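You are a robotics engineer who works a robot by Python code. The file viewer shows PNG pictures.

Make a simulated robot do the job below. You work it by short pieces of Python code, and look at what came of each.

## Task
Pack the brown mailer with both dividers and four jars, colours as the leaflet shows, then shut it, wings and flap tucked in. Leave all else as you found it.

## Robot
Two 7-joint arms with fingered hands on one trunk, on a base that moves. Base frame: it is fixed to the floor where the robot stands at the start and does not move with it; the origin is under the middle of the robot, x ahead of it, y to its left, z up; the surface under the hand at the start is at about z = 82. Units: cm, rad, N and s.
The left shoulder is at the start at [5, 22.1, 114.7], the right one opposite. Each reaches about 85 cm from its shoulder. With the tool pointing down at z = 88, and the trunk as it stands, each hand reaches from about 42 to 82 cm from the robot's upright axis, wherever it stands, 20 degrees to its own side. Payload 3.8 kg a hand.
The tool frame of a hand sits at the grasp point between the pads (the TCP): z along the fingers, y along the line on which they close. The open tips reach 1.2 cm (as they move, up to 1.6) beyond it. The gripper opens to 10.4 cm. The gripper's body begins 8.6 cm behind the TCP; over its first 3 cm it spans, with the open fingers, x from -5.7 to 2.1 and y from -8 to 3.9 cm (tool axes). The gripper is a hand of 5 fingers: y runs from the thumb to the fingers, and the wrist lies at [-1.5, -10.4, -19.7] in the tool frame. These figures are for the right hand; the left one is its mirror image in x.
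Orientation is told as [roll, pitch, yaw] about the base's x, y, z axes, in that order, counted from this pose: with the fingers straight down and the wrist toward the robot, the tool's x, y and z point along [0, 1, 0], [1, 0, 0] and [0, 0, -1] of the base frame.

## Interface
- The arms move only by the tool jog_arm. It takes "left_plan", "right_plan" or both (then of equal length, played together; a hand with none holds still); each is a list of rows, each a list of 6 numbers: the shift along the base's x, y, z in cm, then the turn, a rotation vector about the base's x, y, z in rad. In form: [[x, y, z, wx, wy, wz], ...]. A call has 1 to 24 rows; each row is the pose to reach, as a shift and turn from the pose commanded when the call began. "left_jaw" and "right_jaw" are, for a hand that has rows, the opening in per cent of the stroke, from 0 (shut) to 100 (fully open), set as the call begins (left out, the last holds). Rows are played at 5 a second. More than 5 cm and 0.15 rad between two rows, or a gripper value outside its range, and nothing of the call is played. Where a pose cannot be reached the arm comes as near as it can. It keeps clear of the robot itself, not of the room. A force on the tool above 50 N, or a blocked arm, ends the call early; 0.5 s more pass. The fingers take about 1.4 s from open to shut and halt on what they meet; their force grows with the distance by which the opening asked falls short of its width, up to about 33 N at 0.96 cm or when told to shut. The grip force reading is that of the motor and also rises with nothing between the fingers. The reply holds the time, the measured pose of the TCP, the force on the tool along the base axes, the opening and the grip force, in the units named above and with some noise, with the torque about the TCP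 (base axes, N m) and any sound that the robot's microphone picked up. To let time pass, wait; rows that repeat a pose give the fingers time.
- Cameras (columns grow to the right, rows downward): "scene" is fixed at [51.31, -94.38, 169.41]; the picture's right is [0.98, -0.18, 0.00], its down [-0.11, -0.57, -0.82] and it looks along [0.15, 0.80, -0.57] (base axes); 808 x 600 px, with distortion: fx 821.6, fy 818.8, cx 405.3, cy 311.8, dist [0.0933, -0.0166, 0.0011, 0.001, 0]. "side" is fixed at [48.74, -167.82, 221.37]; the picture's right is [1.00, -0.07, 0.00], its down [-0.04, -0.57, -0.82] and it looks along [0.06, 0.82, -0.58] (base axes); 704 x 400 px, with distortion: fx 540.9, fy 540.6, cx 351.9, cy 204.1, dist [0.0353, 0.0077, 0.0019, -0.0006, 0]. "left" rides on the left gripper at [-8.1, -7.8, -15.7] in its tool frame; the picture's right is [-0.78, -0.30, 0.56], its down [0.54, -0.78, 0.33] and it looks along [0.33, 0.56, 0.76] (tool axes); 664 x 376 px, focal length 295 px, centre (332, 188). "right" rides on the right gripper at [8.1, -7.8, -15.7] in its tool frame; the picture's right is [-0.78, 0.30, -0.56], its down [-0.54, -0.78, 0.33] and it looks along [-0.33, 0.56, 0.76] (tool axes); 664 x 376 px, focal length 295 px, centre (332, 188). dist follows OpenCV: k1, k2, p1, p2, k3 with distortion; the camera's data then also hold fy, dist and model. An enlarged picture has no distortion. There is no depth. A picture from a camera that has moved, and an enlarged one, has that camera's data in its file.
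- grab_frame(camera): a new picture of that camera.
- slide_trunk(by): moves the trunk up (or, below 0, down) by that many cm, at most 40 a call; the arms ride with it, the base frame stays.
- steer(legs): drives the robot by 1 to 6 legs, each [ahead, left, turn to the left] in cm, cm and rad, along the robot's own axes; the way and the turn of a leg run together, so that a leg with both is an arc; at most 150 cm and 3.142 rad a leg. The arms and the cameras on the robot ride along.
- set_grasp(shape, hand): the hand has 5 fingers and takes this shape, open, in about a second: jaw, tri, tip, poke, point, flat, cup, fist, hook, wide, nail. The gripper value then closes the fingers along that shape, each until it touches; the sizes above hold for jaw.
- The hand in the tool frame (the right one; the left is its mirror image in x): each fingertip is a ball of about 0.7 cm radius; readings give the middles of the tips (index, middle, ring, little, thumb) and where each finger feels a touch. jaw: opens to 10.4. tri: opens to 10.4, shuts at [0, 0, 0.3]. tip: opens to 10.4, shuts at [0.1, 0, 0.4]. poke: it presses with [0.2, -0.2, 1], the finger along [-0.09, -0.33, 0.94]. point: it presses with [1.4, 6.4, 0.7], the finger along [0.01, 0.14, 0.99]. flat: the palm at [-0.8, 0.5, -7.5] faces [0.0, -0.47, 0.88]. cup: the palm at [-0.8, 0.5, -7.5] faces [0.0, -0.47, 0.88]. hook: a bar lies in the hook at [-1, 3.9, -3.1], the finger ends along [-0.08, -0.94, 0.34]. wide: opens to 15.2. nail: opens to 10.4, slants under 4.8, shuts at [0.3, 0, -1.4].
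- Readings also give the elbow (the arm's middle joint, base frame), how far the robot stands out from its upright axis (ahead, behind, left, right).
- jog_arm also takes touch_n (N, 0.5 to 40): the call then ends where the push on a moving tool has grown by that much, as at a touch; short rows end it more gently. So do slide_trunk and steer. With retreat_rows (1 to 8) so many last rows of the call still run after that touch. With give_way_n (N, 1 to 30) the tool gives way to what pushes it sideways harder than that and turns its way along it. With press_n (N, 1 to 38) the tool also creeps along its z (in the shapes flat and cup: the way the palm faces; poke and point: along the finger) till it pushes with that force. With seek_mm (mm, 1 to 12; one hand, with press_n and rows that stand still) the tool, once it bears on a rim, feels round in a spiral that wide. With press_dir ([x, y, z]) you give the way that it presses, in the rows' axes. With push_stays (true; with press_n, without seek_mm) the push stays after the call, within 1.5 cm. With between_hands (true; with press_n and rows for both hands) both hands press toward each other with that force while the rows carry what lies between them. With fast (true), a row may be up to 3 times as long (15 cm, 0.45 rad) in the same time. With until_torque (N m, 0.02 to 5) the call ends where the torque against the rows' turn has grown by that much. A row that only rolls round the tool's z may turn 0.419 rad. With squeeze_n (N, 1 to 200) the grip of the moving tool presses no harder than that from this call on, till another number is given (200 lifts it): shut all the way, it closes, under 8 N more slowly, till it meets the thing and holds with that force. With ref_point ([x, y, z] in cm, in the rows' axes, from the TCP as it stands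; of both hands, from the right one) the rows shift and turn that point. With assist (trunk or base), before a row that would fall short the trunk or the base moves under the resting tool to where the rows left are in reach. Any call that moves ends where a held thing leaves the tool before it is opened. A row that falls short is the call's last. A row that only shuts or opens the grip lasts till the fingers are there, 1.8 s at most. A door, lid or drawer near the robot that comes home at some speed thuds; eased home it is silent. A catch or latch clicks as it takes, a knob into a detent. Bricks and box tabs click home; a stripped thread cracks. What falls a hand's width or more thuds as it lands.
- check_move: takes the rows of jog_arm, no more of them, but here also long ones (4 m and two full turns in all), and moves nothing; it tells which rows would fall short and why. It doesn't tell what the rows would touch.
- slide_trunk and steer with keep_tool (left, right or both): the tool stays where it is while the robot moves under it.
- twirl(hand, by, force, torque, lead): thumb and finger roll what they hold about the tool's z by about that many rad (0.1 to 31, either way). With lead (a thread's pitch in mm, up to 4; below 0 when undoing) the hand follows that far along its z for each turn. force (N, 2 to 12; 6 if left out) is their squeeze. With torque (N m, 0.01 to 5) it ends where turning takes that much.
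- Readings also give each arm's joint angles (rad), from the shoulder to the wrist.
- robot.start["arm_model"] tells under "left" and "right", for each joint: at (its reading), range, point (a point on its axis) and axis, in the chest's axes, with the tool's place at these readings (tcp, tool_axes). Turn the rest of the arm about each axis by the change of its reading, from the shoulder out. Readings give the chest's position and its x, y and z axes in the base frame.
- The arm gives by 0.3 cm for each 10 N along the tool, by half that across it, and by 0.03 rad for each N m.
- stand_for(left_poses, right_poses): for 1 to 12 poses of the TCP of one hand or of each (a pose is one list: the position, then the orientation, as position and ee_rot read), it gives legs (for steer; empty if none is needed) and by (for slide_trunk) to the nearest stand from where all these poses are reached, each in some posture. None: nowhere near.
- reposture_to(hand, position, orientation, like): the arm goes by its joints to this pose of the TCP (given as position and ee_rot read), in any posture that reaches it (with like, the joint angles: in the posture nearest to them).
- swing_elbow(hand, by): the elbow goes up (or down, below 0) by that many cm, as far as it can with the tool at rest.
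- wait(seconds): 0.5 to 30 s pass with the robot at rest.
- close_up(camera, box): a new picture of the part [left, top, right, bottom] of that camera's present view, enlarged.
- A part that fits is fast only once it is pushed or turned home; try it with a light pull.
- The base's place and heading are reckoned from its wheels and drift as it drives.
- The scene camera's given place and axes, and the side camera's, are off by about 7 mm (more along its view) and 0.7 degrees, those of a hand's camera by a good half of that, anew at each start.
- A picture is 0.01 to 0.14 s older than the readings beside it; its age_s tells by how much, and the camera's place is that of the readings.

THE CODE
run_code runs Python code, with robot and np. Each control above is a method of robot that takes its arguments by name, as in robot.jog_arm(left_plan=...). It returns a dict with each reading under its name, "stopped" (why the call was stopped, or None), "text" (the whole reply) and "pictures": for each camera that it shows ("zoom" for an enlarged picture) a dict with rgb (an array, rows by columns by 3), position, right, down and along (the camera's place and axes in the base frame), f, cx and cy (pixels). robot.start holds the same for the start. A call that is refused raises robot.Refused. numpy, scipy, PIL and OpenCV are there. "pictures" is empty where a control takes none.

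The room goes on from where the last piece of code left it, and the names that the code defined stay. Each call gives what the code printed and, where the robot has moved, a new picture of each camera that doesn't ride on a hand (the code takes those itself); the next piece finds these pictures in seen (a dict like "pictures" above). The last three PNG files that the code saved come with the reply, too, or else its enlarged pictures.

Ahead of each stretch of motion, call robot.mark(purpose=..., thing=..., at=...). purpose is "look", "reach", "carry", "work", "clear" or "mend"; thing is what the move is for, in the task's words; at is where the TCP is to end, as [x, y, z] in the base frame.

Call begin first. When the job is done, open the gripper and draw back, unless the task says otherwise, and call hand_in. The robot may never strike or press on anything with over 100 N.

Request:
begin()

```text
The code runs in /workdir/runs/start0.
clock: 0.0
left_position: [38.13, 45.81, 91.25]
left_ee_rot: [-0.003, 0.001, 0.0]
left_force: [-0.5, 0.3, 0.0]
left_wrist_torque: [0.01, 0.0, 0.01]
left_finger_gap: 10.36
left_grip_force: 0.0
left_shape: jaw
left_fingertips: [[-0.59, 5.76, 0.33], [1.13, 5.86, 0.38], [2.8, 6.0, 0.01], [4.34, 5.68, -1.99], [-0.04, -5.94, 0.17]]
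left_joint angles: [0.152, 0.374, 0.773, 2.178, 0.7, -1.822, -0.342]
left_elbow: [7.67, 34.66, 88.47]
right_position: [49.16, 7.45, 104.13]
right_ee_rot: [0.001, 0.0, -0.001]
right_force: [0.0, -0.3, -0.7]
right_wrist_torque: [0.01, 0.01, -0.01]
right_finger_gap: 10.35
right_grip_force: 0.2
right_shape: jaw
right_fingertips: [[0.61, 5.79, 0.38], [-1.12, 5.92, 0.42], [-2.76, 5.87, -0.01], [-4.28, 5.78, -1.85], [0.03, -5.88, 0.27]]
right_joint angles: [1.993, 0.248, -1.581, 1.73, -1.936, 1.529, -1.649]
right_elbow: [33.3, -26.09, 122.56]
trunk travel left (down, up): [-22.5, 23.1]
robot x, y, heading: [-0.28, -0.15, -0.004]
stands out: [56.8, 31.8, 52.1, 31.6]
chest position: [1.13, -0.03, 115.28]
chest axes: [[0.99, 0.0, -0.141], [0.0, 1.0, -0.0001], [0.141, 0.0001, 0.99]]
at 0 s; pictures: scene, side
```

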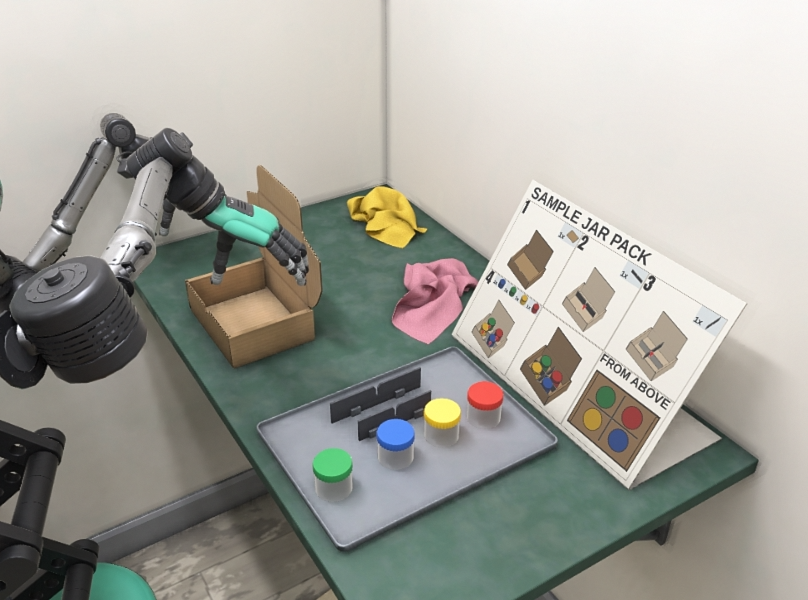

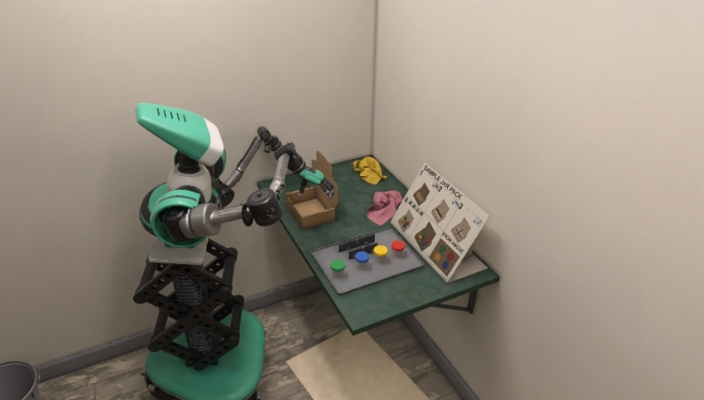

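```python
from PIL import Image
import json
def save(p,name):
    Image.fromarray(np.asarray(p['rgb']).astype(np.uint8)).save(name)
def cu(cam,box,name):
    r=robot.close_up(camera=cam,box=box)
    p=r['pictures']['zoom']; save(p,name); return p
z1=cu('scene',[440,170,760,500],'leaf.png')
z2=cu('scene',[160,150,360,380],'box.png')
z3=cu('scene',[290,340,530,520],'tray.png')
print({k:v for k,v in z1.items() if k!='rgb'}, z1['rgb'].shape)
print(robot.start.keys())
print(robot.start['arm_model'])
```

```text
{'position': array([ 51.31, -94.38, 169.41]), 'right': array([ 0.9829, -0.1839,  0.    ]), 'down': array([-0.1057, -0.5651, -0.8182]), 'along': array([ 0.1505,  0.8043, -0.5749]), 'f': 1502.2, 'cx': 53.8, 'cy': 259.4, 'age_s': 0.081} (603, 808, 3)
dict_keys(['stopped', 'text', 'clock', 'left_position', 'left_ee_rot', 'left_force', 'left_wrist_torque', 'left_finger_gap', 'left_grip_force', 'left_shape', 'left_fingertips', 'left_joint angles', 'left_elbow', 'right_position', 'right_ee_rot', 'right_force', 'right_wrist_torque', 'right_finger_gap', 'right_grip_force', 'right_shape', 'right_fingertips', 'right_joint angles', 'right_elbow', 'trunk travel left (down, up)', 'robot x, y, heading', 'stands out', 'chest position', 'chest axes', 'pictures', 'arm_model'])
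{'left': {'at': [0.15254, 0.37263, 0.77283, 2.17904, 0.7004, -1.82265, -0.34243], 'range': [[-1.15192, 2.96706], [-0.40143, 2.56563], [-2.56563, 2.56563], [0.03491, 2.51327], [-2.86234, 2.86234], [-2.00713, 2.00713], [-3.00197, 3.00197]], 'point': [[3.97, 15.2, 0.02], [3.97, 22.1, 0.03], [5.21, 25.29, -8.04], [10.09, 34.66, -25.79], [16.47, 40.06, -18.79], [26.91, 47.32, -0.47], [30.8, 47.31, -4.35]], 'axis': [[0.0, -1.0, -0.0001], [0.9884, 0.0, 0.1522], [-0.1417, -0.3642, 0.9205], [0.7297, -0.6667, -0.1514], [-0.4679, -0.3255, -0.8216], [0.2366, -0.9419, 0.2384], [-0.708, 0.0009, 0.7062]], 'slides': [False, False, False, False, False, False, False], 'tcp': [40.02, 45.8, -18.53], 'tool_axes': [[0.0005, 1.0, -0.0007], [0.9901, -0.0004, 0.1405], [0.1405, -0.0008, -0.9901]]}, 'right': {'at': [1.99282, 0.24836, -1.58197, 1.7298, -1.93609, 1.52908, -1.64916], 'range': [[-1.15192, 2.96706], [-0.40143, 2.56563], [-2.56563, 2.56563], [0.03491, 2.51327], [-2.86234, 2.86234], [-2.00713, 2.00713], [-3.00197, 3.00197]], 'point': [[3.97, -15.22, 0.02], [3.97, -22.12, 0.02], [11.72, -24.28, 3.5], [30.47, -26.43, 11.89], [34.06, -16.24, 13.37], [35.97, 5.97, 13.97], [39.87, 5.97, 10.08]], 'axis': [[0.0, -1.0, -0.0001], [0.4099, 0.0001, -0.9121], [0.8842, -0.2458, 0.3973], [-0.4074, 0.0107, 0.9132], [0.0857, 0.996, 0.0266], [-0.7037, 0.0794, -0.7061], [0.7083, -0.0003, -0.7059]], 'slides': [False, False, False, False, False, False, False], 'tcp': [49.09, 7.47, -4.09], 'tool_axes': [[0.001, 1.0, 0.0006], [0.99, -0.0011, 0.1408], [0.1408, 0.0004, -0.99]]}}
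at 0 s; pictures: leaf.png, box.png, tray.png
```

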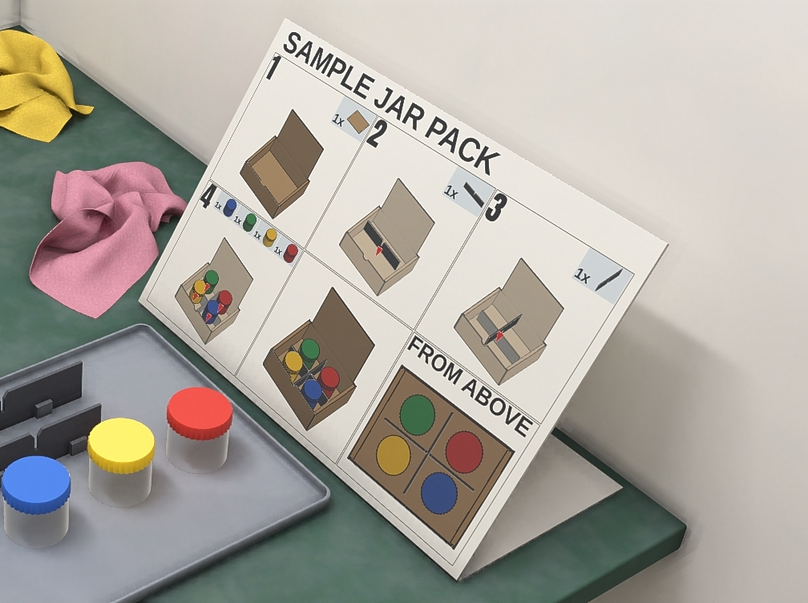

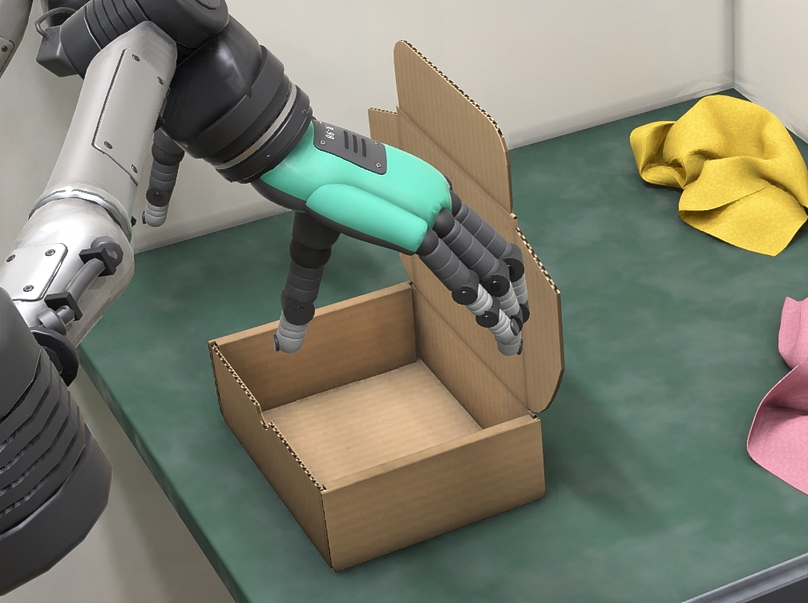

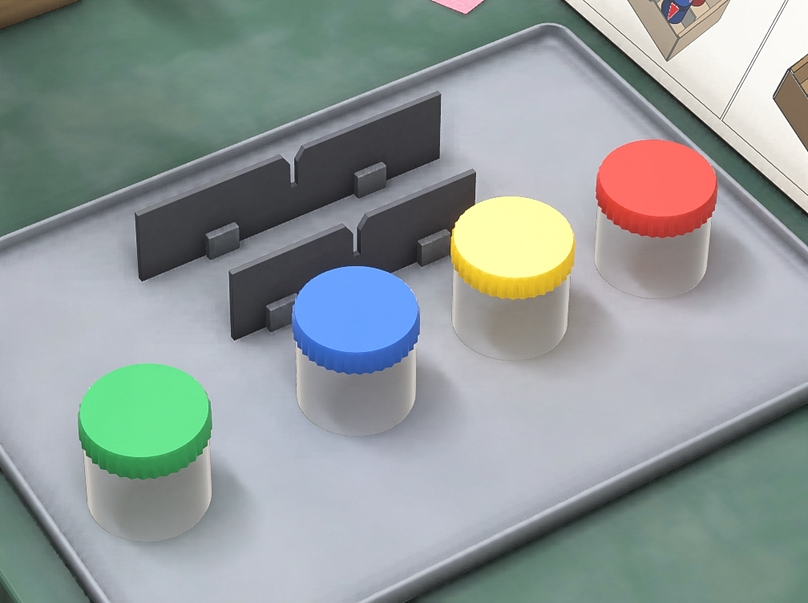

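```python
z4=cu('scene',[550,330,680,480],'l5.png')
z5=cu('scene',[450,270,600,420],'l4.png')
z6=cu('scene',[555,240,735,390],'l3.png')
```

```text
at 0 s; pictures: l5.png, l4.png, l3.png
```

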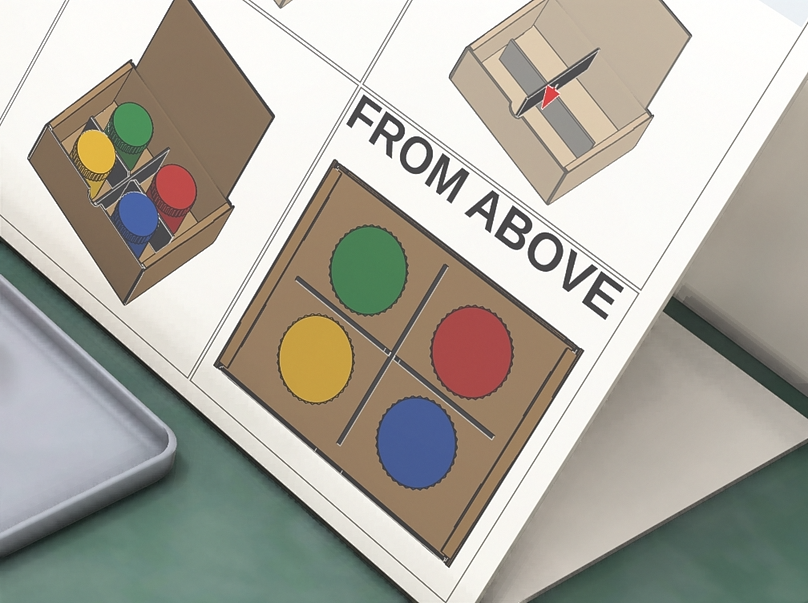

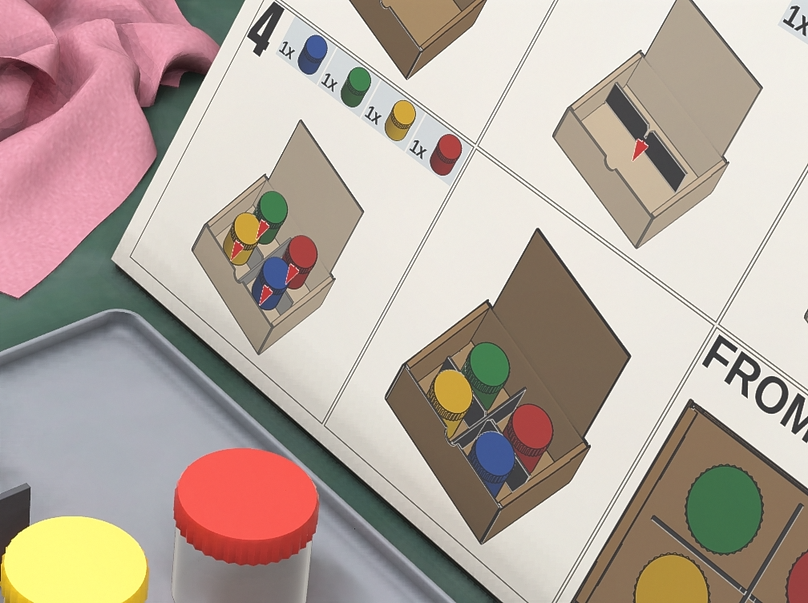

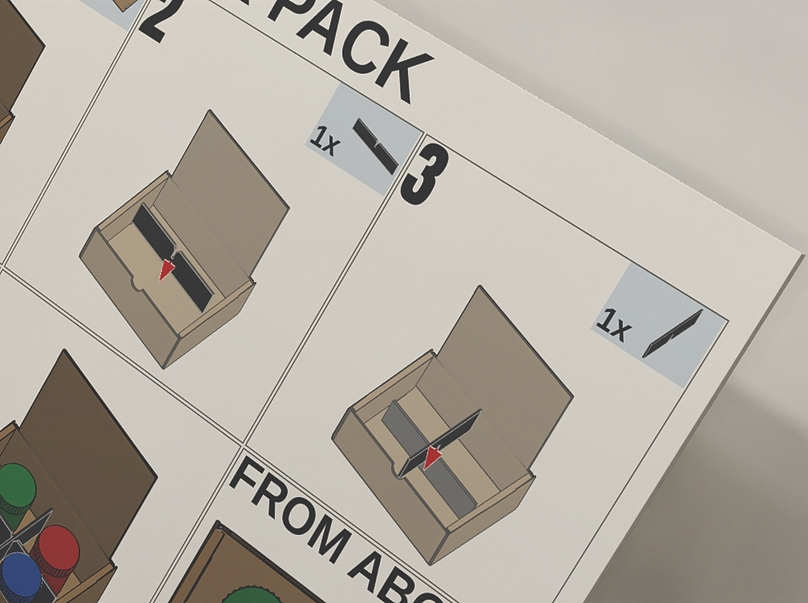

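```python
def gf(cam,name):
    r=robot.grab_frame(camera=cam)
    p=r['pictures'][cam]; save(p,name); return p
hr0=gf('right','hr0.png'); hl0=gf('left','hl0.png')
s1=cu('side',[265,140,365,240],'sbox.png')
for p in (hr0,hl0,robot.start['pictures']['scene']): print({k:v for k,v in p.items() if k!='rgb'})
```

```text
{'position': array([ 41.28,  15.57, 120.02]), 'right': array([ 0.2966, -0.7754,  0.5576]), 'down': array([-0.7769, -0.5354, -0.3312]), 'along': array([ 0.5554, -0.3349, -0.7612]), 'f': 295.4, 'cx': 332.0, 'cy': 188.0, 'age_s': 0.041}
{'position': array([ 30.31,  37.7 , 106.96]), 'right': array([-0.2973, -0.7766, -0.5554]), 'down': array([-0.7767,  0.535 , -0.3323]), 'along': array([ 0.5552,  0.3325, -0.7623]), 'f': 295.4, 'cx': 332.0, 'cy': 188.0, 'age_s': 0.047}
{'position': array([ 51.31, -94.38, 169.41]), 'right': array([ 0.9829, -0.1839,  0.    ]), 'down': array([-0.1057, -0.5651, -0.8182]), 'along': array([ 0.1505,  0.8043, -0.5749]), 'f': 821.6, 'cx': 405.3, 'cy': 311.8, 'fy': 818.8, 'dist': array([ 0.0933, -0.0166,  0.0011,  0.001 ,  0.    ]), 'model': 'radial', 'age_s': 0.081}
at 0 s; pictures: hr0.png, hl0.png, sbox.png
```

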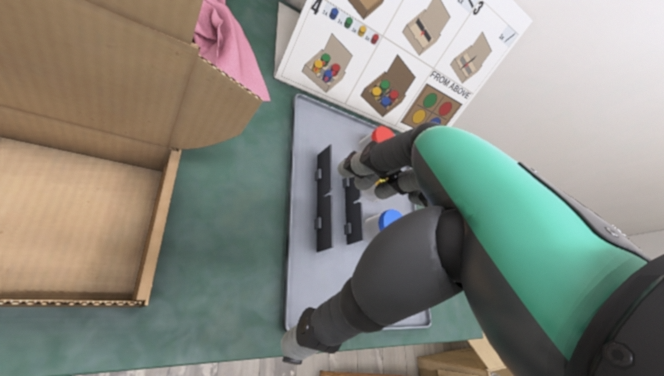

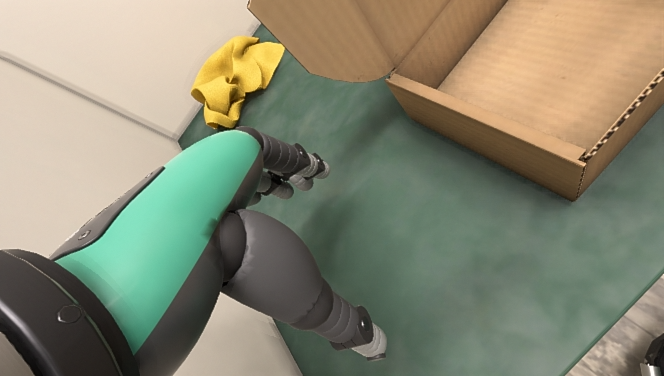

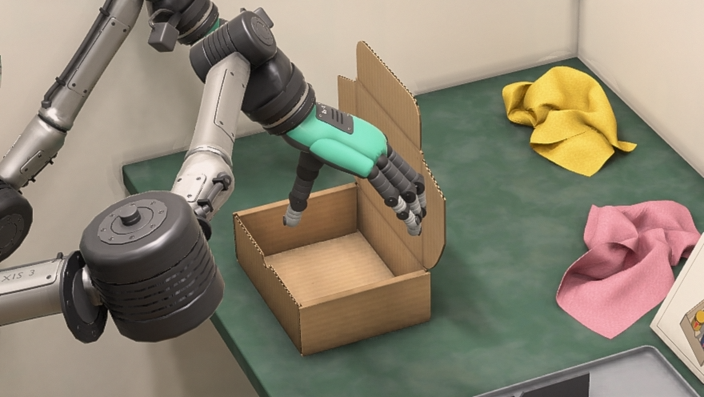

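```python
import cv2
from scipy.spatial.transform import Rotation as Rot
from scipy.optimize import least_squares
def ray(p,u,v):
    f=p['f']; fy=p.get('fy',f)
    if 'dist' in p and p['dist'] is not None:
        K=np.array([[f,0,p['cx']],[0,fy,p['cy']],[0,0,1.]])
        xy=cv2.undistortPoints(np.array([[[u,v]]],float),K,np.array(p['dist'],float))[0,0]
    else: xy=((u-p['cx'])/f,(v-p['cy'])/fy)
    d=np.array(p['along'])+xy[0]*np.array(p['right'])+xy[1]*np.array(p['down'])
    return np.array(p['position'],float), d/np.linalg.norm(d)
def onz(p,u,v,z):
    o,d=ray(p,u,v); return o+d*(z-o[2])/d[2]
def proj(p,X):
    X=np.atleast_2d(np.array(X,float))-p['position']
    x=X@p['right']/(X@p['along']); y=X@p['down']/(X@p['along'])
    if 'dist' in p:
        k1,k2,p1,p2,k3=p['dist']; r2=x*x+y*y
        s=1+k1*r2+k2*r2**2+k3*r2**3
        x,y=x*s+2*p1*x*y+p2*(r2+2*x*x), y*s+p1*(r2+2*y*y)+2*p2*x*y
    return np.stack([p['f']*x+p['cx'],p.get('fy',p['f'])*y+p['cy']],-1)
def tri(obs):
    A=np.zeros((3,3)); b=np.zeros(3); rs=[]
    for p,u,v in obs:
        o,d=ray(p,u,v); M=np.eye(3)-np.outer(d,d); A+=M; b+=M@o; rs.append((o,M))
    X=np.linalg.solve(A,b)
    return X.round(2),[round(float(np.linalg.norm(M@(X-o))),2) for o,M in rs]
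zr1=cu('right',[0,0,330,330],'zr1.png')
zr2=cu('right',[270,130,420,270],'zr2.png')
zl1=cu('left',[340,0,664,230],'zl1.png')
```

```text
at 0 s; pictures: zr1.png, zr2.png, zl1.png
```

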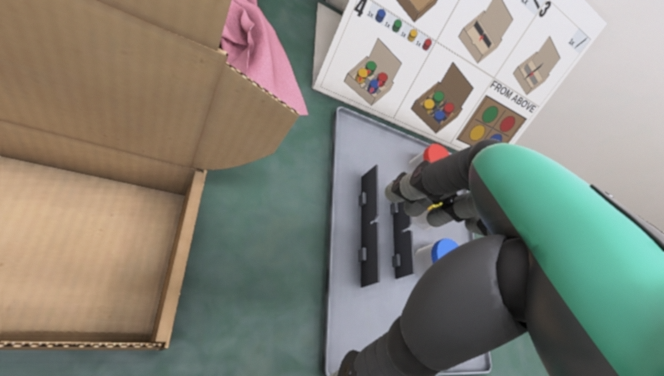

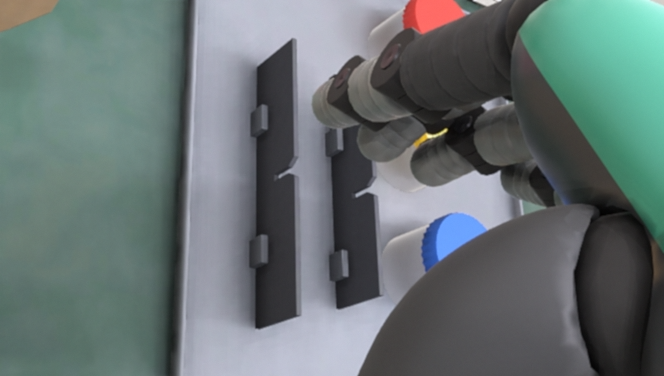

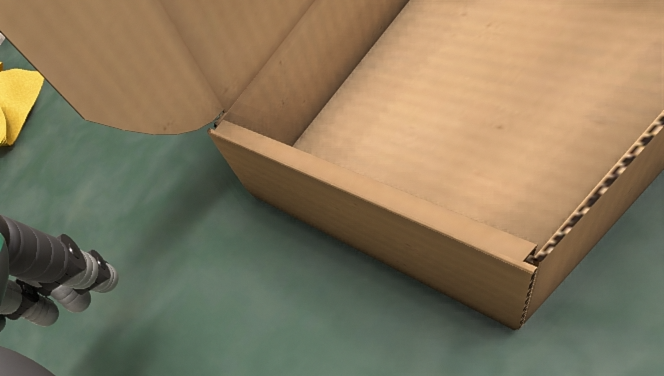

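```python
zd=cu('scene',[320,355,445,450],'zd.png')
za=cu('scene',[640,295,740,370],'za.png')
zb=cu('scene',[560,255,660,330],'zb.png')
```

```text
at 0 s; pictures: zd.png, za.png, zb.png
```

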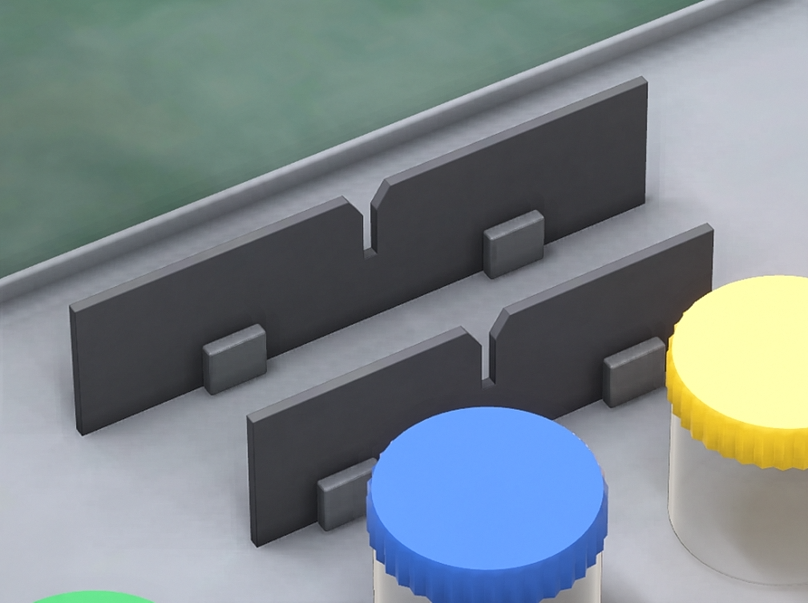

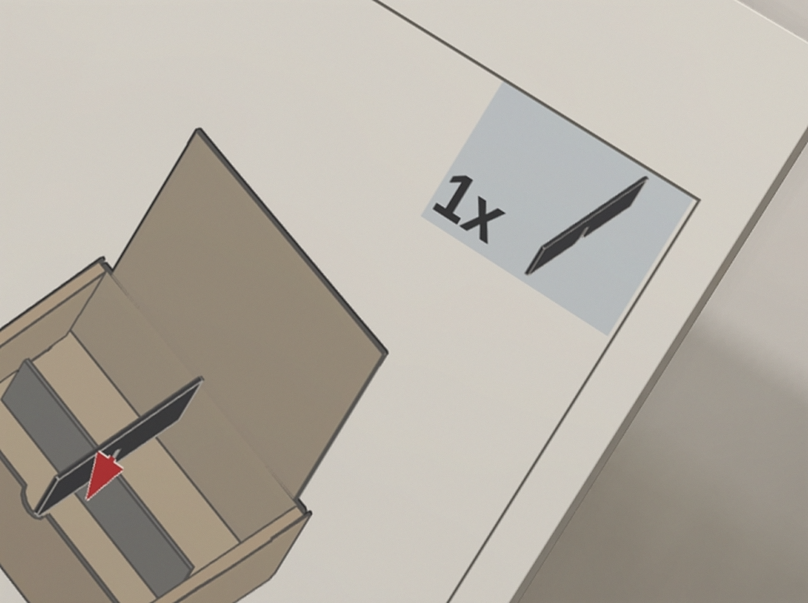

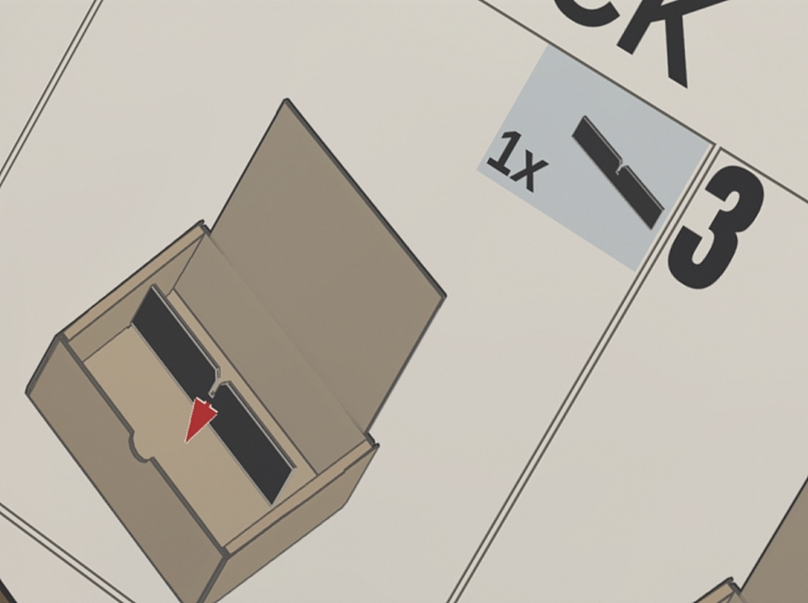

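```python
print('long near top',tri([(zd,73,308),(zr2,299,316)]))
print('long near bot',tri([(zd,77,431),(zr2,256,328)]))
print('long far top',tri([(zd,644,79),(zr2,294,39)]))
print('long far bot',tri([(zd,646,203),(zr2,257,67)]))
print('short near top',tri([(zd,250,418),(zr2,380,295)]))
print('short near bot',tri([(zd,253,543),(zr2,337,309)]))
print('box FR top',tri([(z2,325,490),(zr1,166,347),(s1,301,307)]))
print('box BR top',tri([(z2,541,419),(zr1,206,171),(s1,430,273)]))
print('box FL top',tri([(z2,210,342),(zl1,535,272),(s1,234,214)]))
print('box BL top',tri([(z2,411,283),(zl1,211,132),(s1,355,183)]))
print('box FR bot',tri([(z2,335,571),(s1,304,355)]), onz(z2,335,571,82))
print('box BR bot',tri([(z2,545,496),(s1,431,319)]), onz(z2,545,496,82))
print('box FL bot',onz(zl1,519,329,82),onz(z2,221,410,82))
print('BL bot',onz(zl1,253,195,82))
print('wing L tip',tri([(z2,402,41),(s1,361,41)]))
print('flap L ',tri([(z2,369,109),(s1,338,76)]))
```

```text
long near top (array([57.09, -1.74, 87.84]), [0.25, 0.25])
long near bot (array([57.04, -1.63, 83.9 ]), [0.19, 0.19])
long far top (array([71.94,  4.16, 87.69]), [0.32, 0.32])
long far bot (array([72.04,  4.21, 83.62]), [0.33, 0.33])
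short near top (array([60.67, -6.09, 87.69]), [0.24, 0.24])
short near bot (array([60.63, -6.11, 83.8 ]), [0.23, 0.23])
box FR top (array([42.44, 14.12, 88.87]), [1.56, 0.39, 1.8])
box BR top (array([56.24, 19.37, 88.99]), [1.44, 0.57, 1.97])
box FL top (array([35.06, 32.12, 89.06]), [1.61, 0.51, 2.0])
box BL top (array([48.55, 37.35, 89.16]), [1.65, 0.37, 2.01])
box FR bot (array([38.25, 81.41, 30.09]), [1.1, 1.1]) [42.87911777 16.99249124 82.        ]
box BR bot (array([  49.74, -131.81,  195.87]), [1.24, 1.24]) [56.93636665 22.51988213 82.        ]
box FL bot [35.87863626 31.97794724 82.        ] [35.19522414 36.94693858 82.        ]
BL bot [49.84671448 37.58911824 82.        ]
wing L tip (array([ 49.8 ,   6.09, 123.33]), [1.06, 1.06])
flap L  (array([ 47.61,   8.43, 118.47]), [1.19, 1.19])
at 0 s; pictures: none, as the robot has not moved
```

```python
za1=cu('scene',[195,215,330,315],'a1.png')
za2=cu('scene',[180,270,330,380],'a2.png')
za3=cu('scene',[200,155,335,255],'a3.png')
R0=np.array([[0,1,0],[1,0,0],[0,0,-1.]]).T
def Rtool(rpy): return Rot.from_euler('xyz',rpy).as_matrix()@R0
def tips(st,h):
    return np.array(st[h+'_position'])+np.array(st[h+'_fingertips'])@Rtool(st[h+'_ee_rot']).T
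st=robot.start
print(tips(st,'right')); print(proj(za1,tips(st,'right')))
print(proj(za3,tips(st,'left')), proj(z2,tips(st,'left')))
print(proj(s1,tips(st,'right')))
```

```text
[[ 54.95060748   8.05458939 103.75061019]
 [ 55.07887746   6.32450112 103.70888021]
 [ 55.02723706   4.68412276 104.13724   ]
 [ 54.93571526   3.16237428 105.97571908]
 [ 43.28003321   7.48614997 103.86003013]]
[[634.24318322 397.11975312]
 [645.57683656 436.34267695]
 [647.90835222 458.79301274]
 [643.89085728 429.16592516]
 [147.99009136 454.67597875]]
[[ 186.18630575  504.97338149]
 [ 188.80914805  479.55346515]
 [ 191.10616042  443.76277948]
 [ 172.83738646  366.91882617]
 [-194.00761375  526.08371354]] [[327.98851033 232.73529572]
 [329.12893416 221.68259979]
 [330.12768565 206.1206459 ]
 [322.18433915 172.70854341]
 [162.6784546  241.91416468]]
[[430.86692834 201.98967767]
 [433.01859576 212.08581266]
 [433.22337403 217.87852261]
 [432.70339362 210.97424376]
 [312.17794986 209.09267625]]
at 0 s; pictures: a1.png, a2.png, a3.png
```

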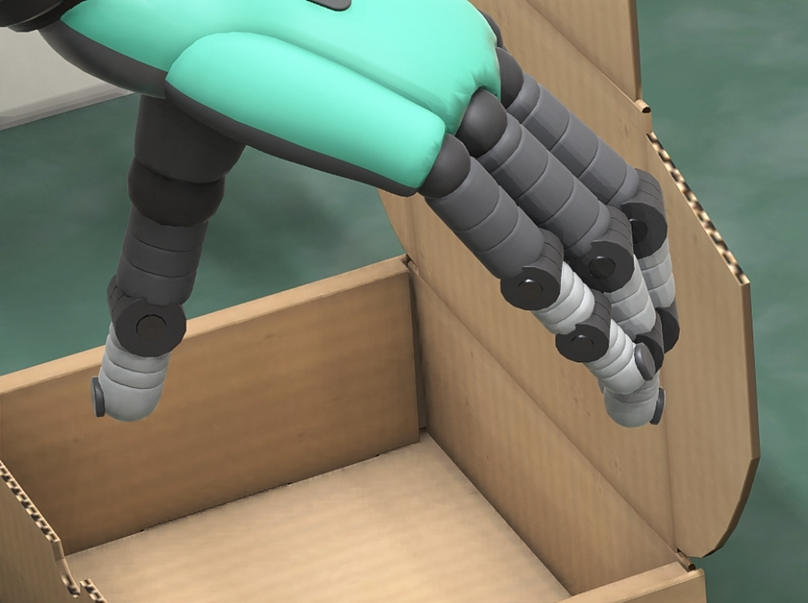

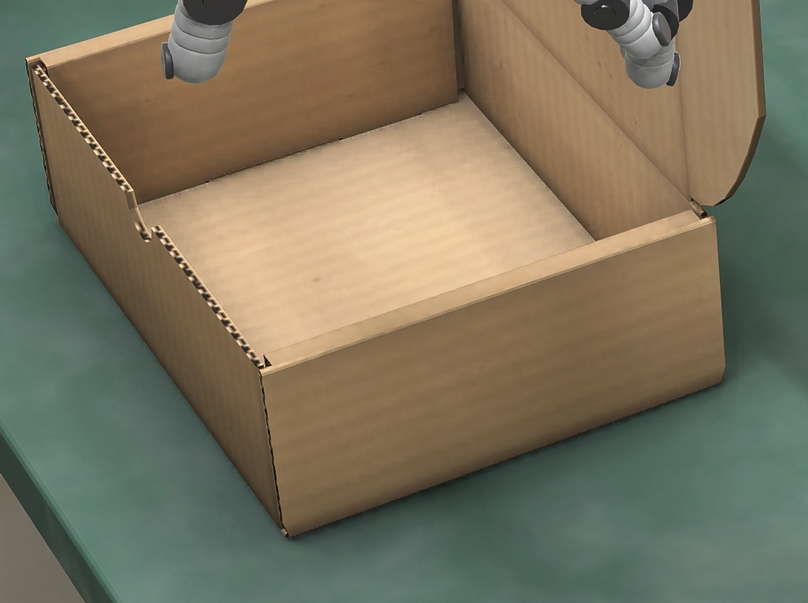

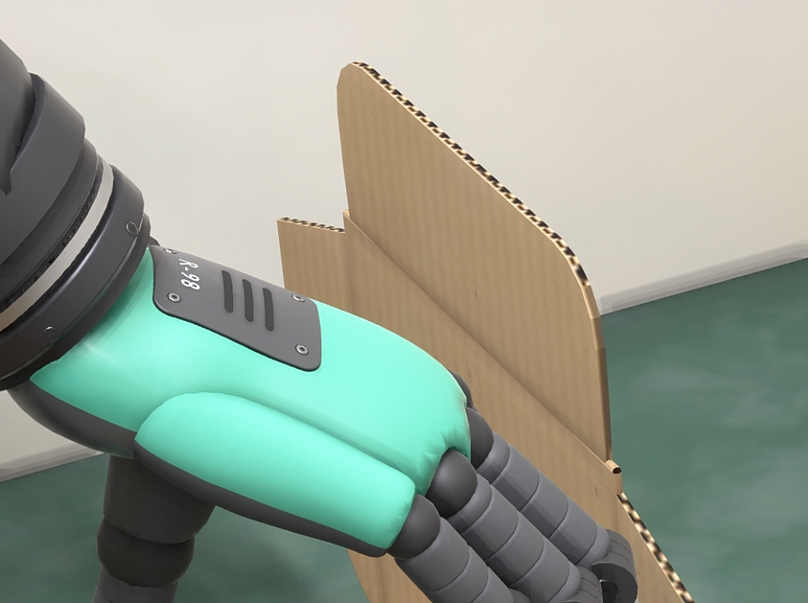

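```python
b1=cu('right',[80,230,240,320],'b1.png')
b2=cu('right',[110,30,290,190],'b2.png')
b3=cu('right',[290,135,410,260],'b3.png')
```

```text
at 0 s; pictures: b1.png, b2.png, b3.png
```

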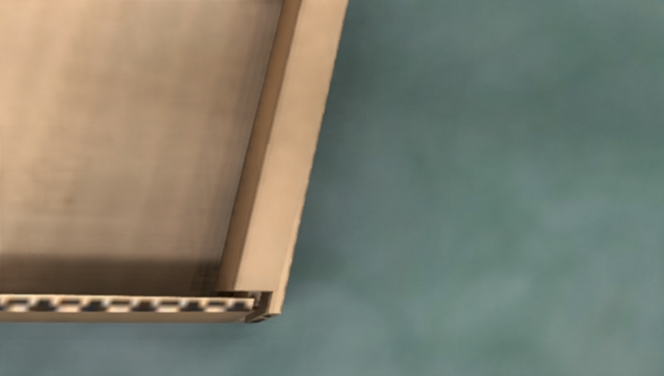

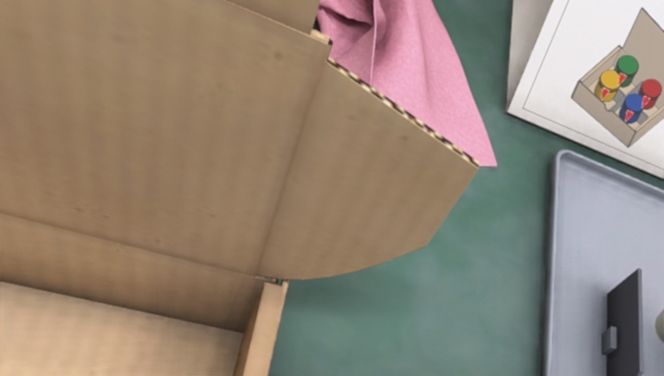

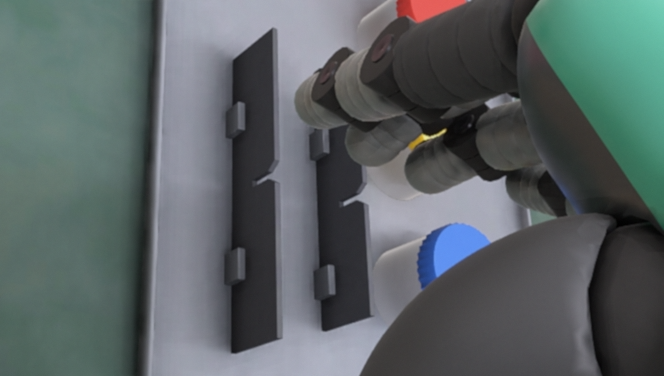

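```python
c1=cu('left',[510,120,664,210],'c1.png')
c2=cu('left',[235,0,445,125],'c2.png')
c3=cu('side',[280,170,350,230],'c3.png')
print(proj(hl0,tips(st,'left')),proj(hr0,tips(st,'right')),proj(b3,tips(st,'right')),proj(zr2,tips(st,'right')),proj(zl1,tips(st,'left')))
```

```text
[[319.19079858 172.17217746]
 [302.37769078 183.71967972]
 [283.27378933 192.20235876]
 [251.07967869 197.91737926]
 [369.15472758 339.77381657]] [[342.64178144 172.12909117]
 [359.61541591 183.30871333]
 [378.28791769 193.16255319]
 [408.91217429 197.0263231 ]
 [292.61034896 336.92629391]] [[309.91180429 111.65832909]
 [360.9706113  145.28802526]
 [417.13982282 174.92960312]
 [509.26140173 186.55230434]
 [159.41102262 607.38884483]] [[325.68222544 113.17312435]
 [371.27085641 143.19990912]
 [421.42238963 169.6658419 ]
 [503.67453987 180.04334714]
 [191.30531774 555.79364111]] [[100.3603813  281.42574304]
 [ 72.87544643 300.30282104]
 [ 41.64567659 314.16973272]
 [-10.98308451 323.51226284]
 [182.03804316 555.40960062]]
at 0 s; pictures: c1.png, c2.png, c3.png
```

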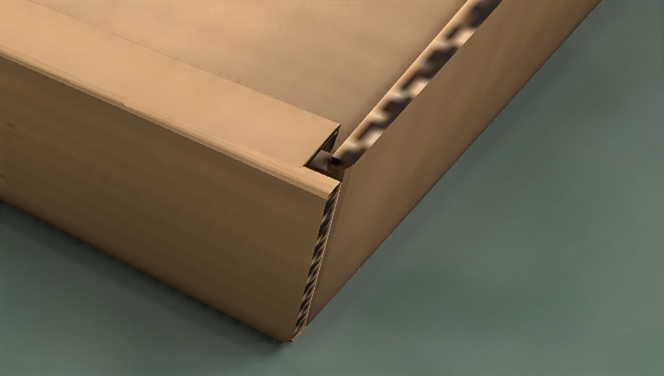

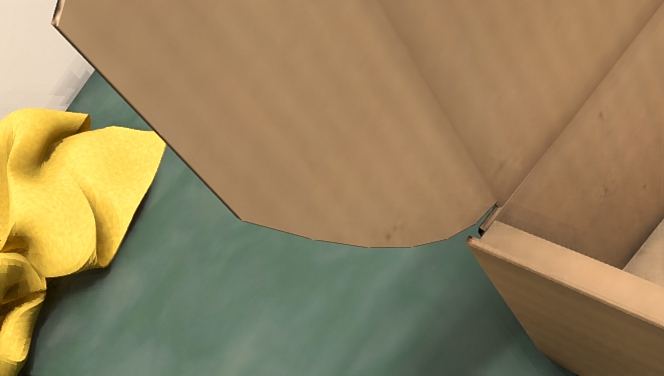

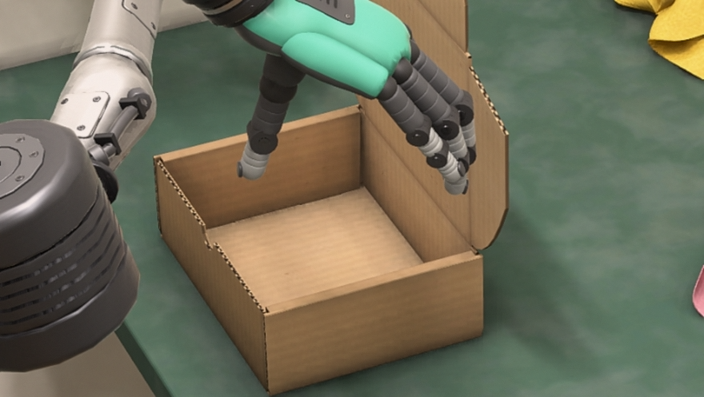

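```python
CAM={}
for n,c in [(z1,'scene'),(z2,'scene'),(z3,'scene'),(zd,'scene'),(za1,'scene'),(za2,'scene'),(za3,'scene'),(s1,'side'),(c3,'side'),(hr0,'right'),(zr1,'right'),(zr2,'right'),(b1,'right'),(b2,'right'),(b3,'right'),(hl0,'left'),(zl1,'left'),(c1,'left'),(c2,'left')]:
    n['cam']=c
names=['scene','side','right','left']
CAL={n:np.zeros(6) for n in names}
def corr(p,cal=None):
    c=(cal or CAL)[p['cam']]
    A=np.stack([p['right'],p['down'],p['along']],1)
    U,_,Vt=np.linalg.svd(A); A=U@Vt
    B=A@Rot.from_rotvec(c[3:]).as_matrix()
    q={k:v for k,v in p.items()}
    q['position']=np.array(p['position'])+A@c[:3]; q['right'],q['down'],q['along']=B.T
    return q
def frame(x,y,z,yaw):
    c,s=np.cos(yaw),np.sin(yaw)
    return lambda a,b,h: np.array([x+c*a-s*b,y+s*a+c*b,z+h])
P0=dict(bx=45.5,by=25.7,z0=82,psi=.37,D=14.7,W=19.4,H=6.8, lx=64.5,ly=1.2,lz=83,lpsi=.377,LL=16,DH=4,T=.35,sx=66.8,sy=-3.7,spsi=.377,SL=13.2)
FREE0={'wRt':[60,15,102],'wRk':[60,15,95],'wLt':[49,43,102],'lidR':[57,20,103],'trayc':[78,10,84]}
tR=tips(st,'right'); tL=tips(st,'left')
def obs0(P,F):
    B=frame(P['bx'],P['by'],P['z0'],P['psi']); D,W,H=P['D']/2,P['W']/2,P['H']
    L=frame(P['lx'],P['ly'],P['lz'],P['lpsi']); S=frame(P['sx'],P['sy'],P['lz'],P['spsi']); l,s,h,t=P['LL']/2,P['SL']/2,P['DH'],P['T']/2
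    return [
    (za1,tR[4],130,396,6),(za1,tR[2],631,402,6),(za1,tR[3],622,372,6),(z2,tL[4],155,214,4),(c3,tR[4],253,167,3),(c3,tR[2],455,184,3),
    (b3,tR[0],314,107,8),(b3,tR[1],366,145,8),(hr0,tR[4],294,346,6),(zl1,tL[0],104,277,6),(hl0,tL[4],374,343,6),
    (za2,B(-D,-W,H),262,374,2),(b1,B(-D,-W,H),282,314,3),(c3,B(-D,-W,H),266,315,2),
    (za2,B(D,-W,H),716,220,2),(b2,B(D,-W,H),288,282,2),(c3,B(D,-W,H),483,255,2),
    (za2,B(-D,W,H),26,58,2),(c1,B(-D,W,H),333,190,4),(c3,B(-D,W,H),154,156,2),
    (za1,B(D,W,H),404,254,3),(c2,B(D,W,H),468,240,3),(c3,B(D,W,H),357,105,3),
    (za2,B(-D,-W,0),287,540,3),(c3,B(-D,-W,0),270,393,3),(za2,B(D,-W,0),725,382,3),(c3,B(D,-W,0),483,335,3),(c1,B(-D,W,0),290,343,3),
    (zd,L(-l,-t,h),77,311,1.5),(zd,L(-l,t,h),69,305,1.5),(zd,L(-l,-t,0),83,435,1.5),(zd,L(l,-t,h),647,81,1.5),(zd,L(l,t,h),641,76,1.5),(zd,L(l,-t,0),646,203,1.5),
    (b3,L(-l,-t,h),282,338,1.5),(b3,L(-l,t,0),231,353,1.5),(b3,L(l,t,h),273,27,1.5),(b3,L(l,t,0),233,59,1.5),
    (zd,S(-s,-t,h),254,421,1.5),(zd,S(-s,t,h),247,415,1.5),(zd,S(-s,-t,0),258,547,1.5),(zd,S(s,-t,h),714,229,1.5),(zd,S(s,t,h),708,223,1.5),
    (b3,S(-s,-t,h),374,316,1.5),(b3,S(-s,t,0),322,331,1.5),
    (za1,F['wRt'],746,283,3),(b2,F['wRt'],478,166,2),(c3,F['wRt'],507,134,3),
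    (za1,F['wRk'],756,460,4),(b2,F['wRk'],428,245,2),
    (za3,F['wLt'],277,221,2),(c2,F['wLt'],56,24,3),(s1,F['wLt'],338,76,2),
    (za3,F['lidR'],615,471,4),(b2,F['lidR'],328,42,3),
    ]
EXTRA=[]
def solve(P0,F0,obsf,extra=lambda P,F:[]):
    pk=list(P0); fk=list(F0)
    x0=np.r_[np.concatenate([CAL[n] for n in names]),[P0[k] for k in pk],np.concatenate([F0[k] for k in fk])]
    def un(x):
        cal={n:x[6*i:6*i+6] for i,n in enumerate(names)}
        P=dict(zip(pk,x[24:24+len(pk)])); F={k:x[24+len(pk)+3*i:27+len(pk)+3*i] for i,k in enumerate(fk)}
        return cal,P,F
    def res(x):
        cal,P,F=un(x); r=[]; cache={}
        for p,X,u,v,sg in obsf(P,F):
            if id(p) not in cache: cache[id(p)]=corr(p,cal)
            r+=list((proj(cache[id(p)],X)[0]-[u,v])/sg)
        for n in names:
            k=1 if n in('scene','side') else .55
            r+=list(cal[n][:3]/(np.array([.6,.6,1.0])*k))+list(cal[n][3:]/(.011*k))
        r+=list(extra(P,F))
        return np.array(r)
    s=least_squares(res,x0,loss='soft_l1',f_scale=2.)
    cal,P,F=un(s.x)
    cov=np.linalg.pinv(s.jac.T@s.jac); sd=np.sqrt(np.diag(cov))
    return cal,P,F,s,dict(zip(pk,sd[24:]))
cal,P,F,s,sd=solve(P0,{k:np.array(v,float) for k,v in FREE0.items() if k!='trayc'},obs0)
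CAL.update(cal)
print({k:np.round(v,3) for k,v in cal.items()})
for k in P: print(k,round(P[k],3),round(sd[k],3))
print({k:v.round(2) for k,v in F.items()})
print(np.round(s.fun,1))
```

```text
{'scene': array([ 0.081,  0.315, -0.148, -0.008,  0.003, -0.005]), 'side': array([ 0.106,  0.167, -0.363,  0.006,  0.009, -0.002]), 'right': array([-0.121,  0.103,  0.948,  0.004,  0.002,  0.   ]), 'left': array([-0.16 , -0.009,  0.277, -0.002,  0.002, -0.002])}
bx 46.566 0.081
by 25.774 0.125
z0 82.318 0.169
psi 0.38 0.004
D 14.936 0.079
W 20.02 0.117
H 6.33 0.09
lx 65.174 0.116
ly 0.69 0.152
lz 82.52 0.161
lpsi 0.379 0.004
LL 16.091 0.085
DH 3.975 0.042
T 0.274 0.031
sx 67.206 0.125
sy -4.421 0.163
spsi 0.377 0.005
SL 12.715 0.074
{'wRt': array([ 58.7 ,  15.47, 100.42]), 'wRk': array([58.66, 15.35, 94.92]), 'wLt': array([ 48.14,  41.52, 100.42]), 'lidR': array([ 56.68,  20.41, 103.03])}
[-0.1 -0.1 -0.2 -0.1  0.6 -0.   0.   0.6  0.1  0.7 -0.   0.   0.1  0.2
  0.2 -0.1 -0.3 -0.  -0.2  0.6 -0.3 -0.2  0.6  0.3 -0.2 -0.  -0.   0.
 -1.1  0.   0.3 -0.1 -0.4  0.1 -0.4  0.3 -0.6 -0.1 -0.2 -0.3  0.6 -0.2
 -0.3 -0.   0.8 -0.7  0.2 -0.1  0.2  0.7  0.2 -0.1  0.1 -0.2  0.6  0.1
 -1.   0.2  0.7 -0.2  0.2  0.2  0.3  0.3  0.3 -0.4 -0.8 -0.2 -0.   0.1
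 -0.3 -0.2  0.2 -0.   0.1  0.2 -0.5  0.5  0.3 -0.1 -0.1 -0.2  0.1  0.1
 -0.1 -0.1  0.5 -0.2 -0.3 -0.3  0.1 -0.1 -0.1  0.2  0.1 -0.1  0.1 -0.1
 -0.   0.1  0.1 -0.1  0.1  0.  -0.3 -0.3  0.3 -0.4 -0.1  0.4  0.1  0.5
 -0.1 -0.8  0.3 -0.4  0.2  0.3 -0.4  0.6  0.8 -0.2 -0.4  0.3  1.7  0.6
  0.3  0.1 -0.5 -0.   0.5 -0.3  0.3 -0.3]
at 0 s; pictures: none, as the robot has not moved
```

```python
BX=dict(P)
psi=P['psi']; U=np.array([np.cos(psi),np.sin(psi),0]); V=np.array([-np.sin(psi),np.cos(psi),0]); Z=np.array([0,0,1.])
O=np.array([P['bx'],P['by'],P['z0']])
def tob(X): X=np.array(X)-O; return np.array([X@U,X@V,X@Z]).round(2)
def fromb(a,b,c): return O+a*U+b*V+c*Z
def onplane(p,u,v,pt,n):
    o,d=ray(corr(p),u,v); return o+d*((np.array(pt)-o)@n)/(d@n)
for k in F: print(k,tob(F[k]))
H=P['H']
print('inner top R front',tob(onplane(b1,237,291,fromb(0,0,H),Z)),'inner top R back',tob(onplane(b2,265,282,fromb(0,0,H),Z)))
print('inner top L front',tob(onplane(c1,340,125,fromb(0,0,H),Z)),'inner top L back',tob(onplane(c2,496,221,fromb(0,0,H),Z)))
print('front wall top inner/outer',tob(onplane(b1,100,296,fromb(0,0,H),Z)),tob(onplane(b1,100,311,fromb(0,0,H),Z)))
print('floor BL',tob(onplane(za2,463,93,fromb(0,0,.3),Z)), 'floor FR',tob(onplane(b1,219,262,fromb(0,0,.3),Z)),'floor BR',tob(onplane(b2,243,332,fromb(0,0,.3),Z)))
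print('hinge R',tob(onplane(b2,256,275,fromb(0,0,H),Z)),'hinge L',tob(onplane(c2,497,202,fromb(0,0,H),Z)))
print('wing R root top',tob(tri([(corr(za3),622,496),(corr(b2),329,60)])[0]))
print('lid L top',tob(onplane(za3,346,212,fromb(0,8.8,0),V)),'wing L root',tob(onplane(za3,345,230,fromb(0,8.5,0),V)))
for uv in [(355,64),(340,72),(336,95)]: print('flapL',uv,[tob(onplane(za3,*uv,fromb(0,b,0),V)) for b in (8.5,7,6)])
for uv in [(560,240),(583,275),(597,318),(607,462)]: print('flapR',uv,[tob(onplane(za3,*uv,fromb(0,b,0),V)) for b in (-8.5,-7,-6)])
# wing R outline on the wing's plane
a=fromb(7.3,-8.5,6.4); b=F['wRt']; c=F['wRk']; n=np.cross(b-a,c-a); n/=np.linalg.norm(n); print('n',n@U,n@V,n@Z)
for uv in [(258,272),(290,279),(325,277),(375,264),(428,245),(478,166),(329,60)]: print('wR',tob(onplane(b2,*uv,a,n)))
# jars
zj=cu('scene',[300,370,520,510],'zj.png'); zj['cam']='scene'
```

```text
wRt [  7.45 -14.07  18.1 ]
wRk [  7.37 -14.16  12.6 ]
wLt [ 7.3  14.03 18.1 ]
lidR [ 7.4  -8.73 20.71]
inner top R front [-7.05 -9.16  6.33] inner top R back [ 7.18 -9.13  6.33]
inner top L front [-7.08  9.24  6.33] inner top L back [7.03 9.23 6.33]
front wall top inner/outer [-7.17 -6.97  6.33] [-7.43 -7.04  6.33]
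floor BL [7.12 9.16 0.3 ] floor FR [-6.14 -8.9   0.3 ] floor BR [ 7.26 -8.93  0.3 ]
hinge R [ 7.4  -8.74  6.33] hinge L [7.44 8.74 6.33]
wing R root top [ 7.47 -8.9  19.99]
lid L top [ 7.47  8.8  20.63] wing L root [ 7.26  8.5  20.24]
flapL (355, 64) [array([ 8.1 ,  8.5 , 25.27]), array([ 7.51,  7.  , 26.03]), array([ 7.11,  6.  , 26.54])]
flapL (340, 72) [array([ 7.63,  8.5 , 25.15]), array([ 7.04,  7.  , 25.9 ]), array([ 6.65,  6.  , 26.41])]
flapL (336, 95) [array([ 7.43,  8.5 , 24.48]), array([ 6.85,  7.  , 25.25]), array([ 6.46,  6.  , 25.76])]
flapR (560, 240) [array([ 6.43, -8.5 , 27.66]), array([ 7.09, -7.  , 26.82]), array([ 7.54, -6.  , 26.26])]
flapR (583, 275) [array([ 6.99, -8.5 , 26.5 ]), array([ 7.67, -7.  , 25.64]), array([ 8.11, -6.  , 25.06])]
flapR (597, 318) [array([ 7.29, -8.5 , 25.16]), array([ 7.97, -7.  , 24.28]), array([ 8.42, -6.  , 23.69])]
flapR (607, 462) [array([ 7.26, -8.5 , 20.86]), array([ 7.94, -7.  , 19.92]), array([ 8.39, -6.  , 19.29])]
n 0.9998982454997949 -0.0030011242634789825 -0.01394603526407686
wR [ 7.31 -8.77  6.83]
wR [  7.3  -10.     6.94]
wR [  7.31 -11.23   7.91]
wR [  7.34 -12.75  10.08]
wR [  7.37 -14.16  12.62]
wR [  7.45 -14.07  18.12]
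wR [ 7.49 -8.89 20.04]
at 0 s; pictures: zj.png
```

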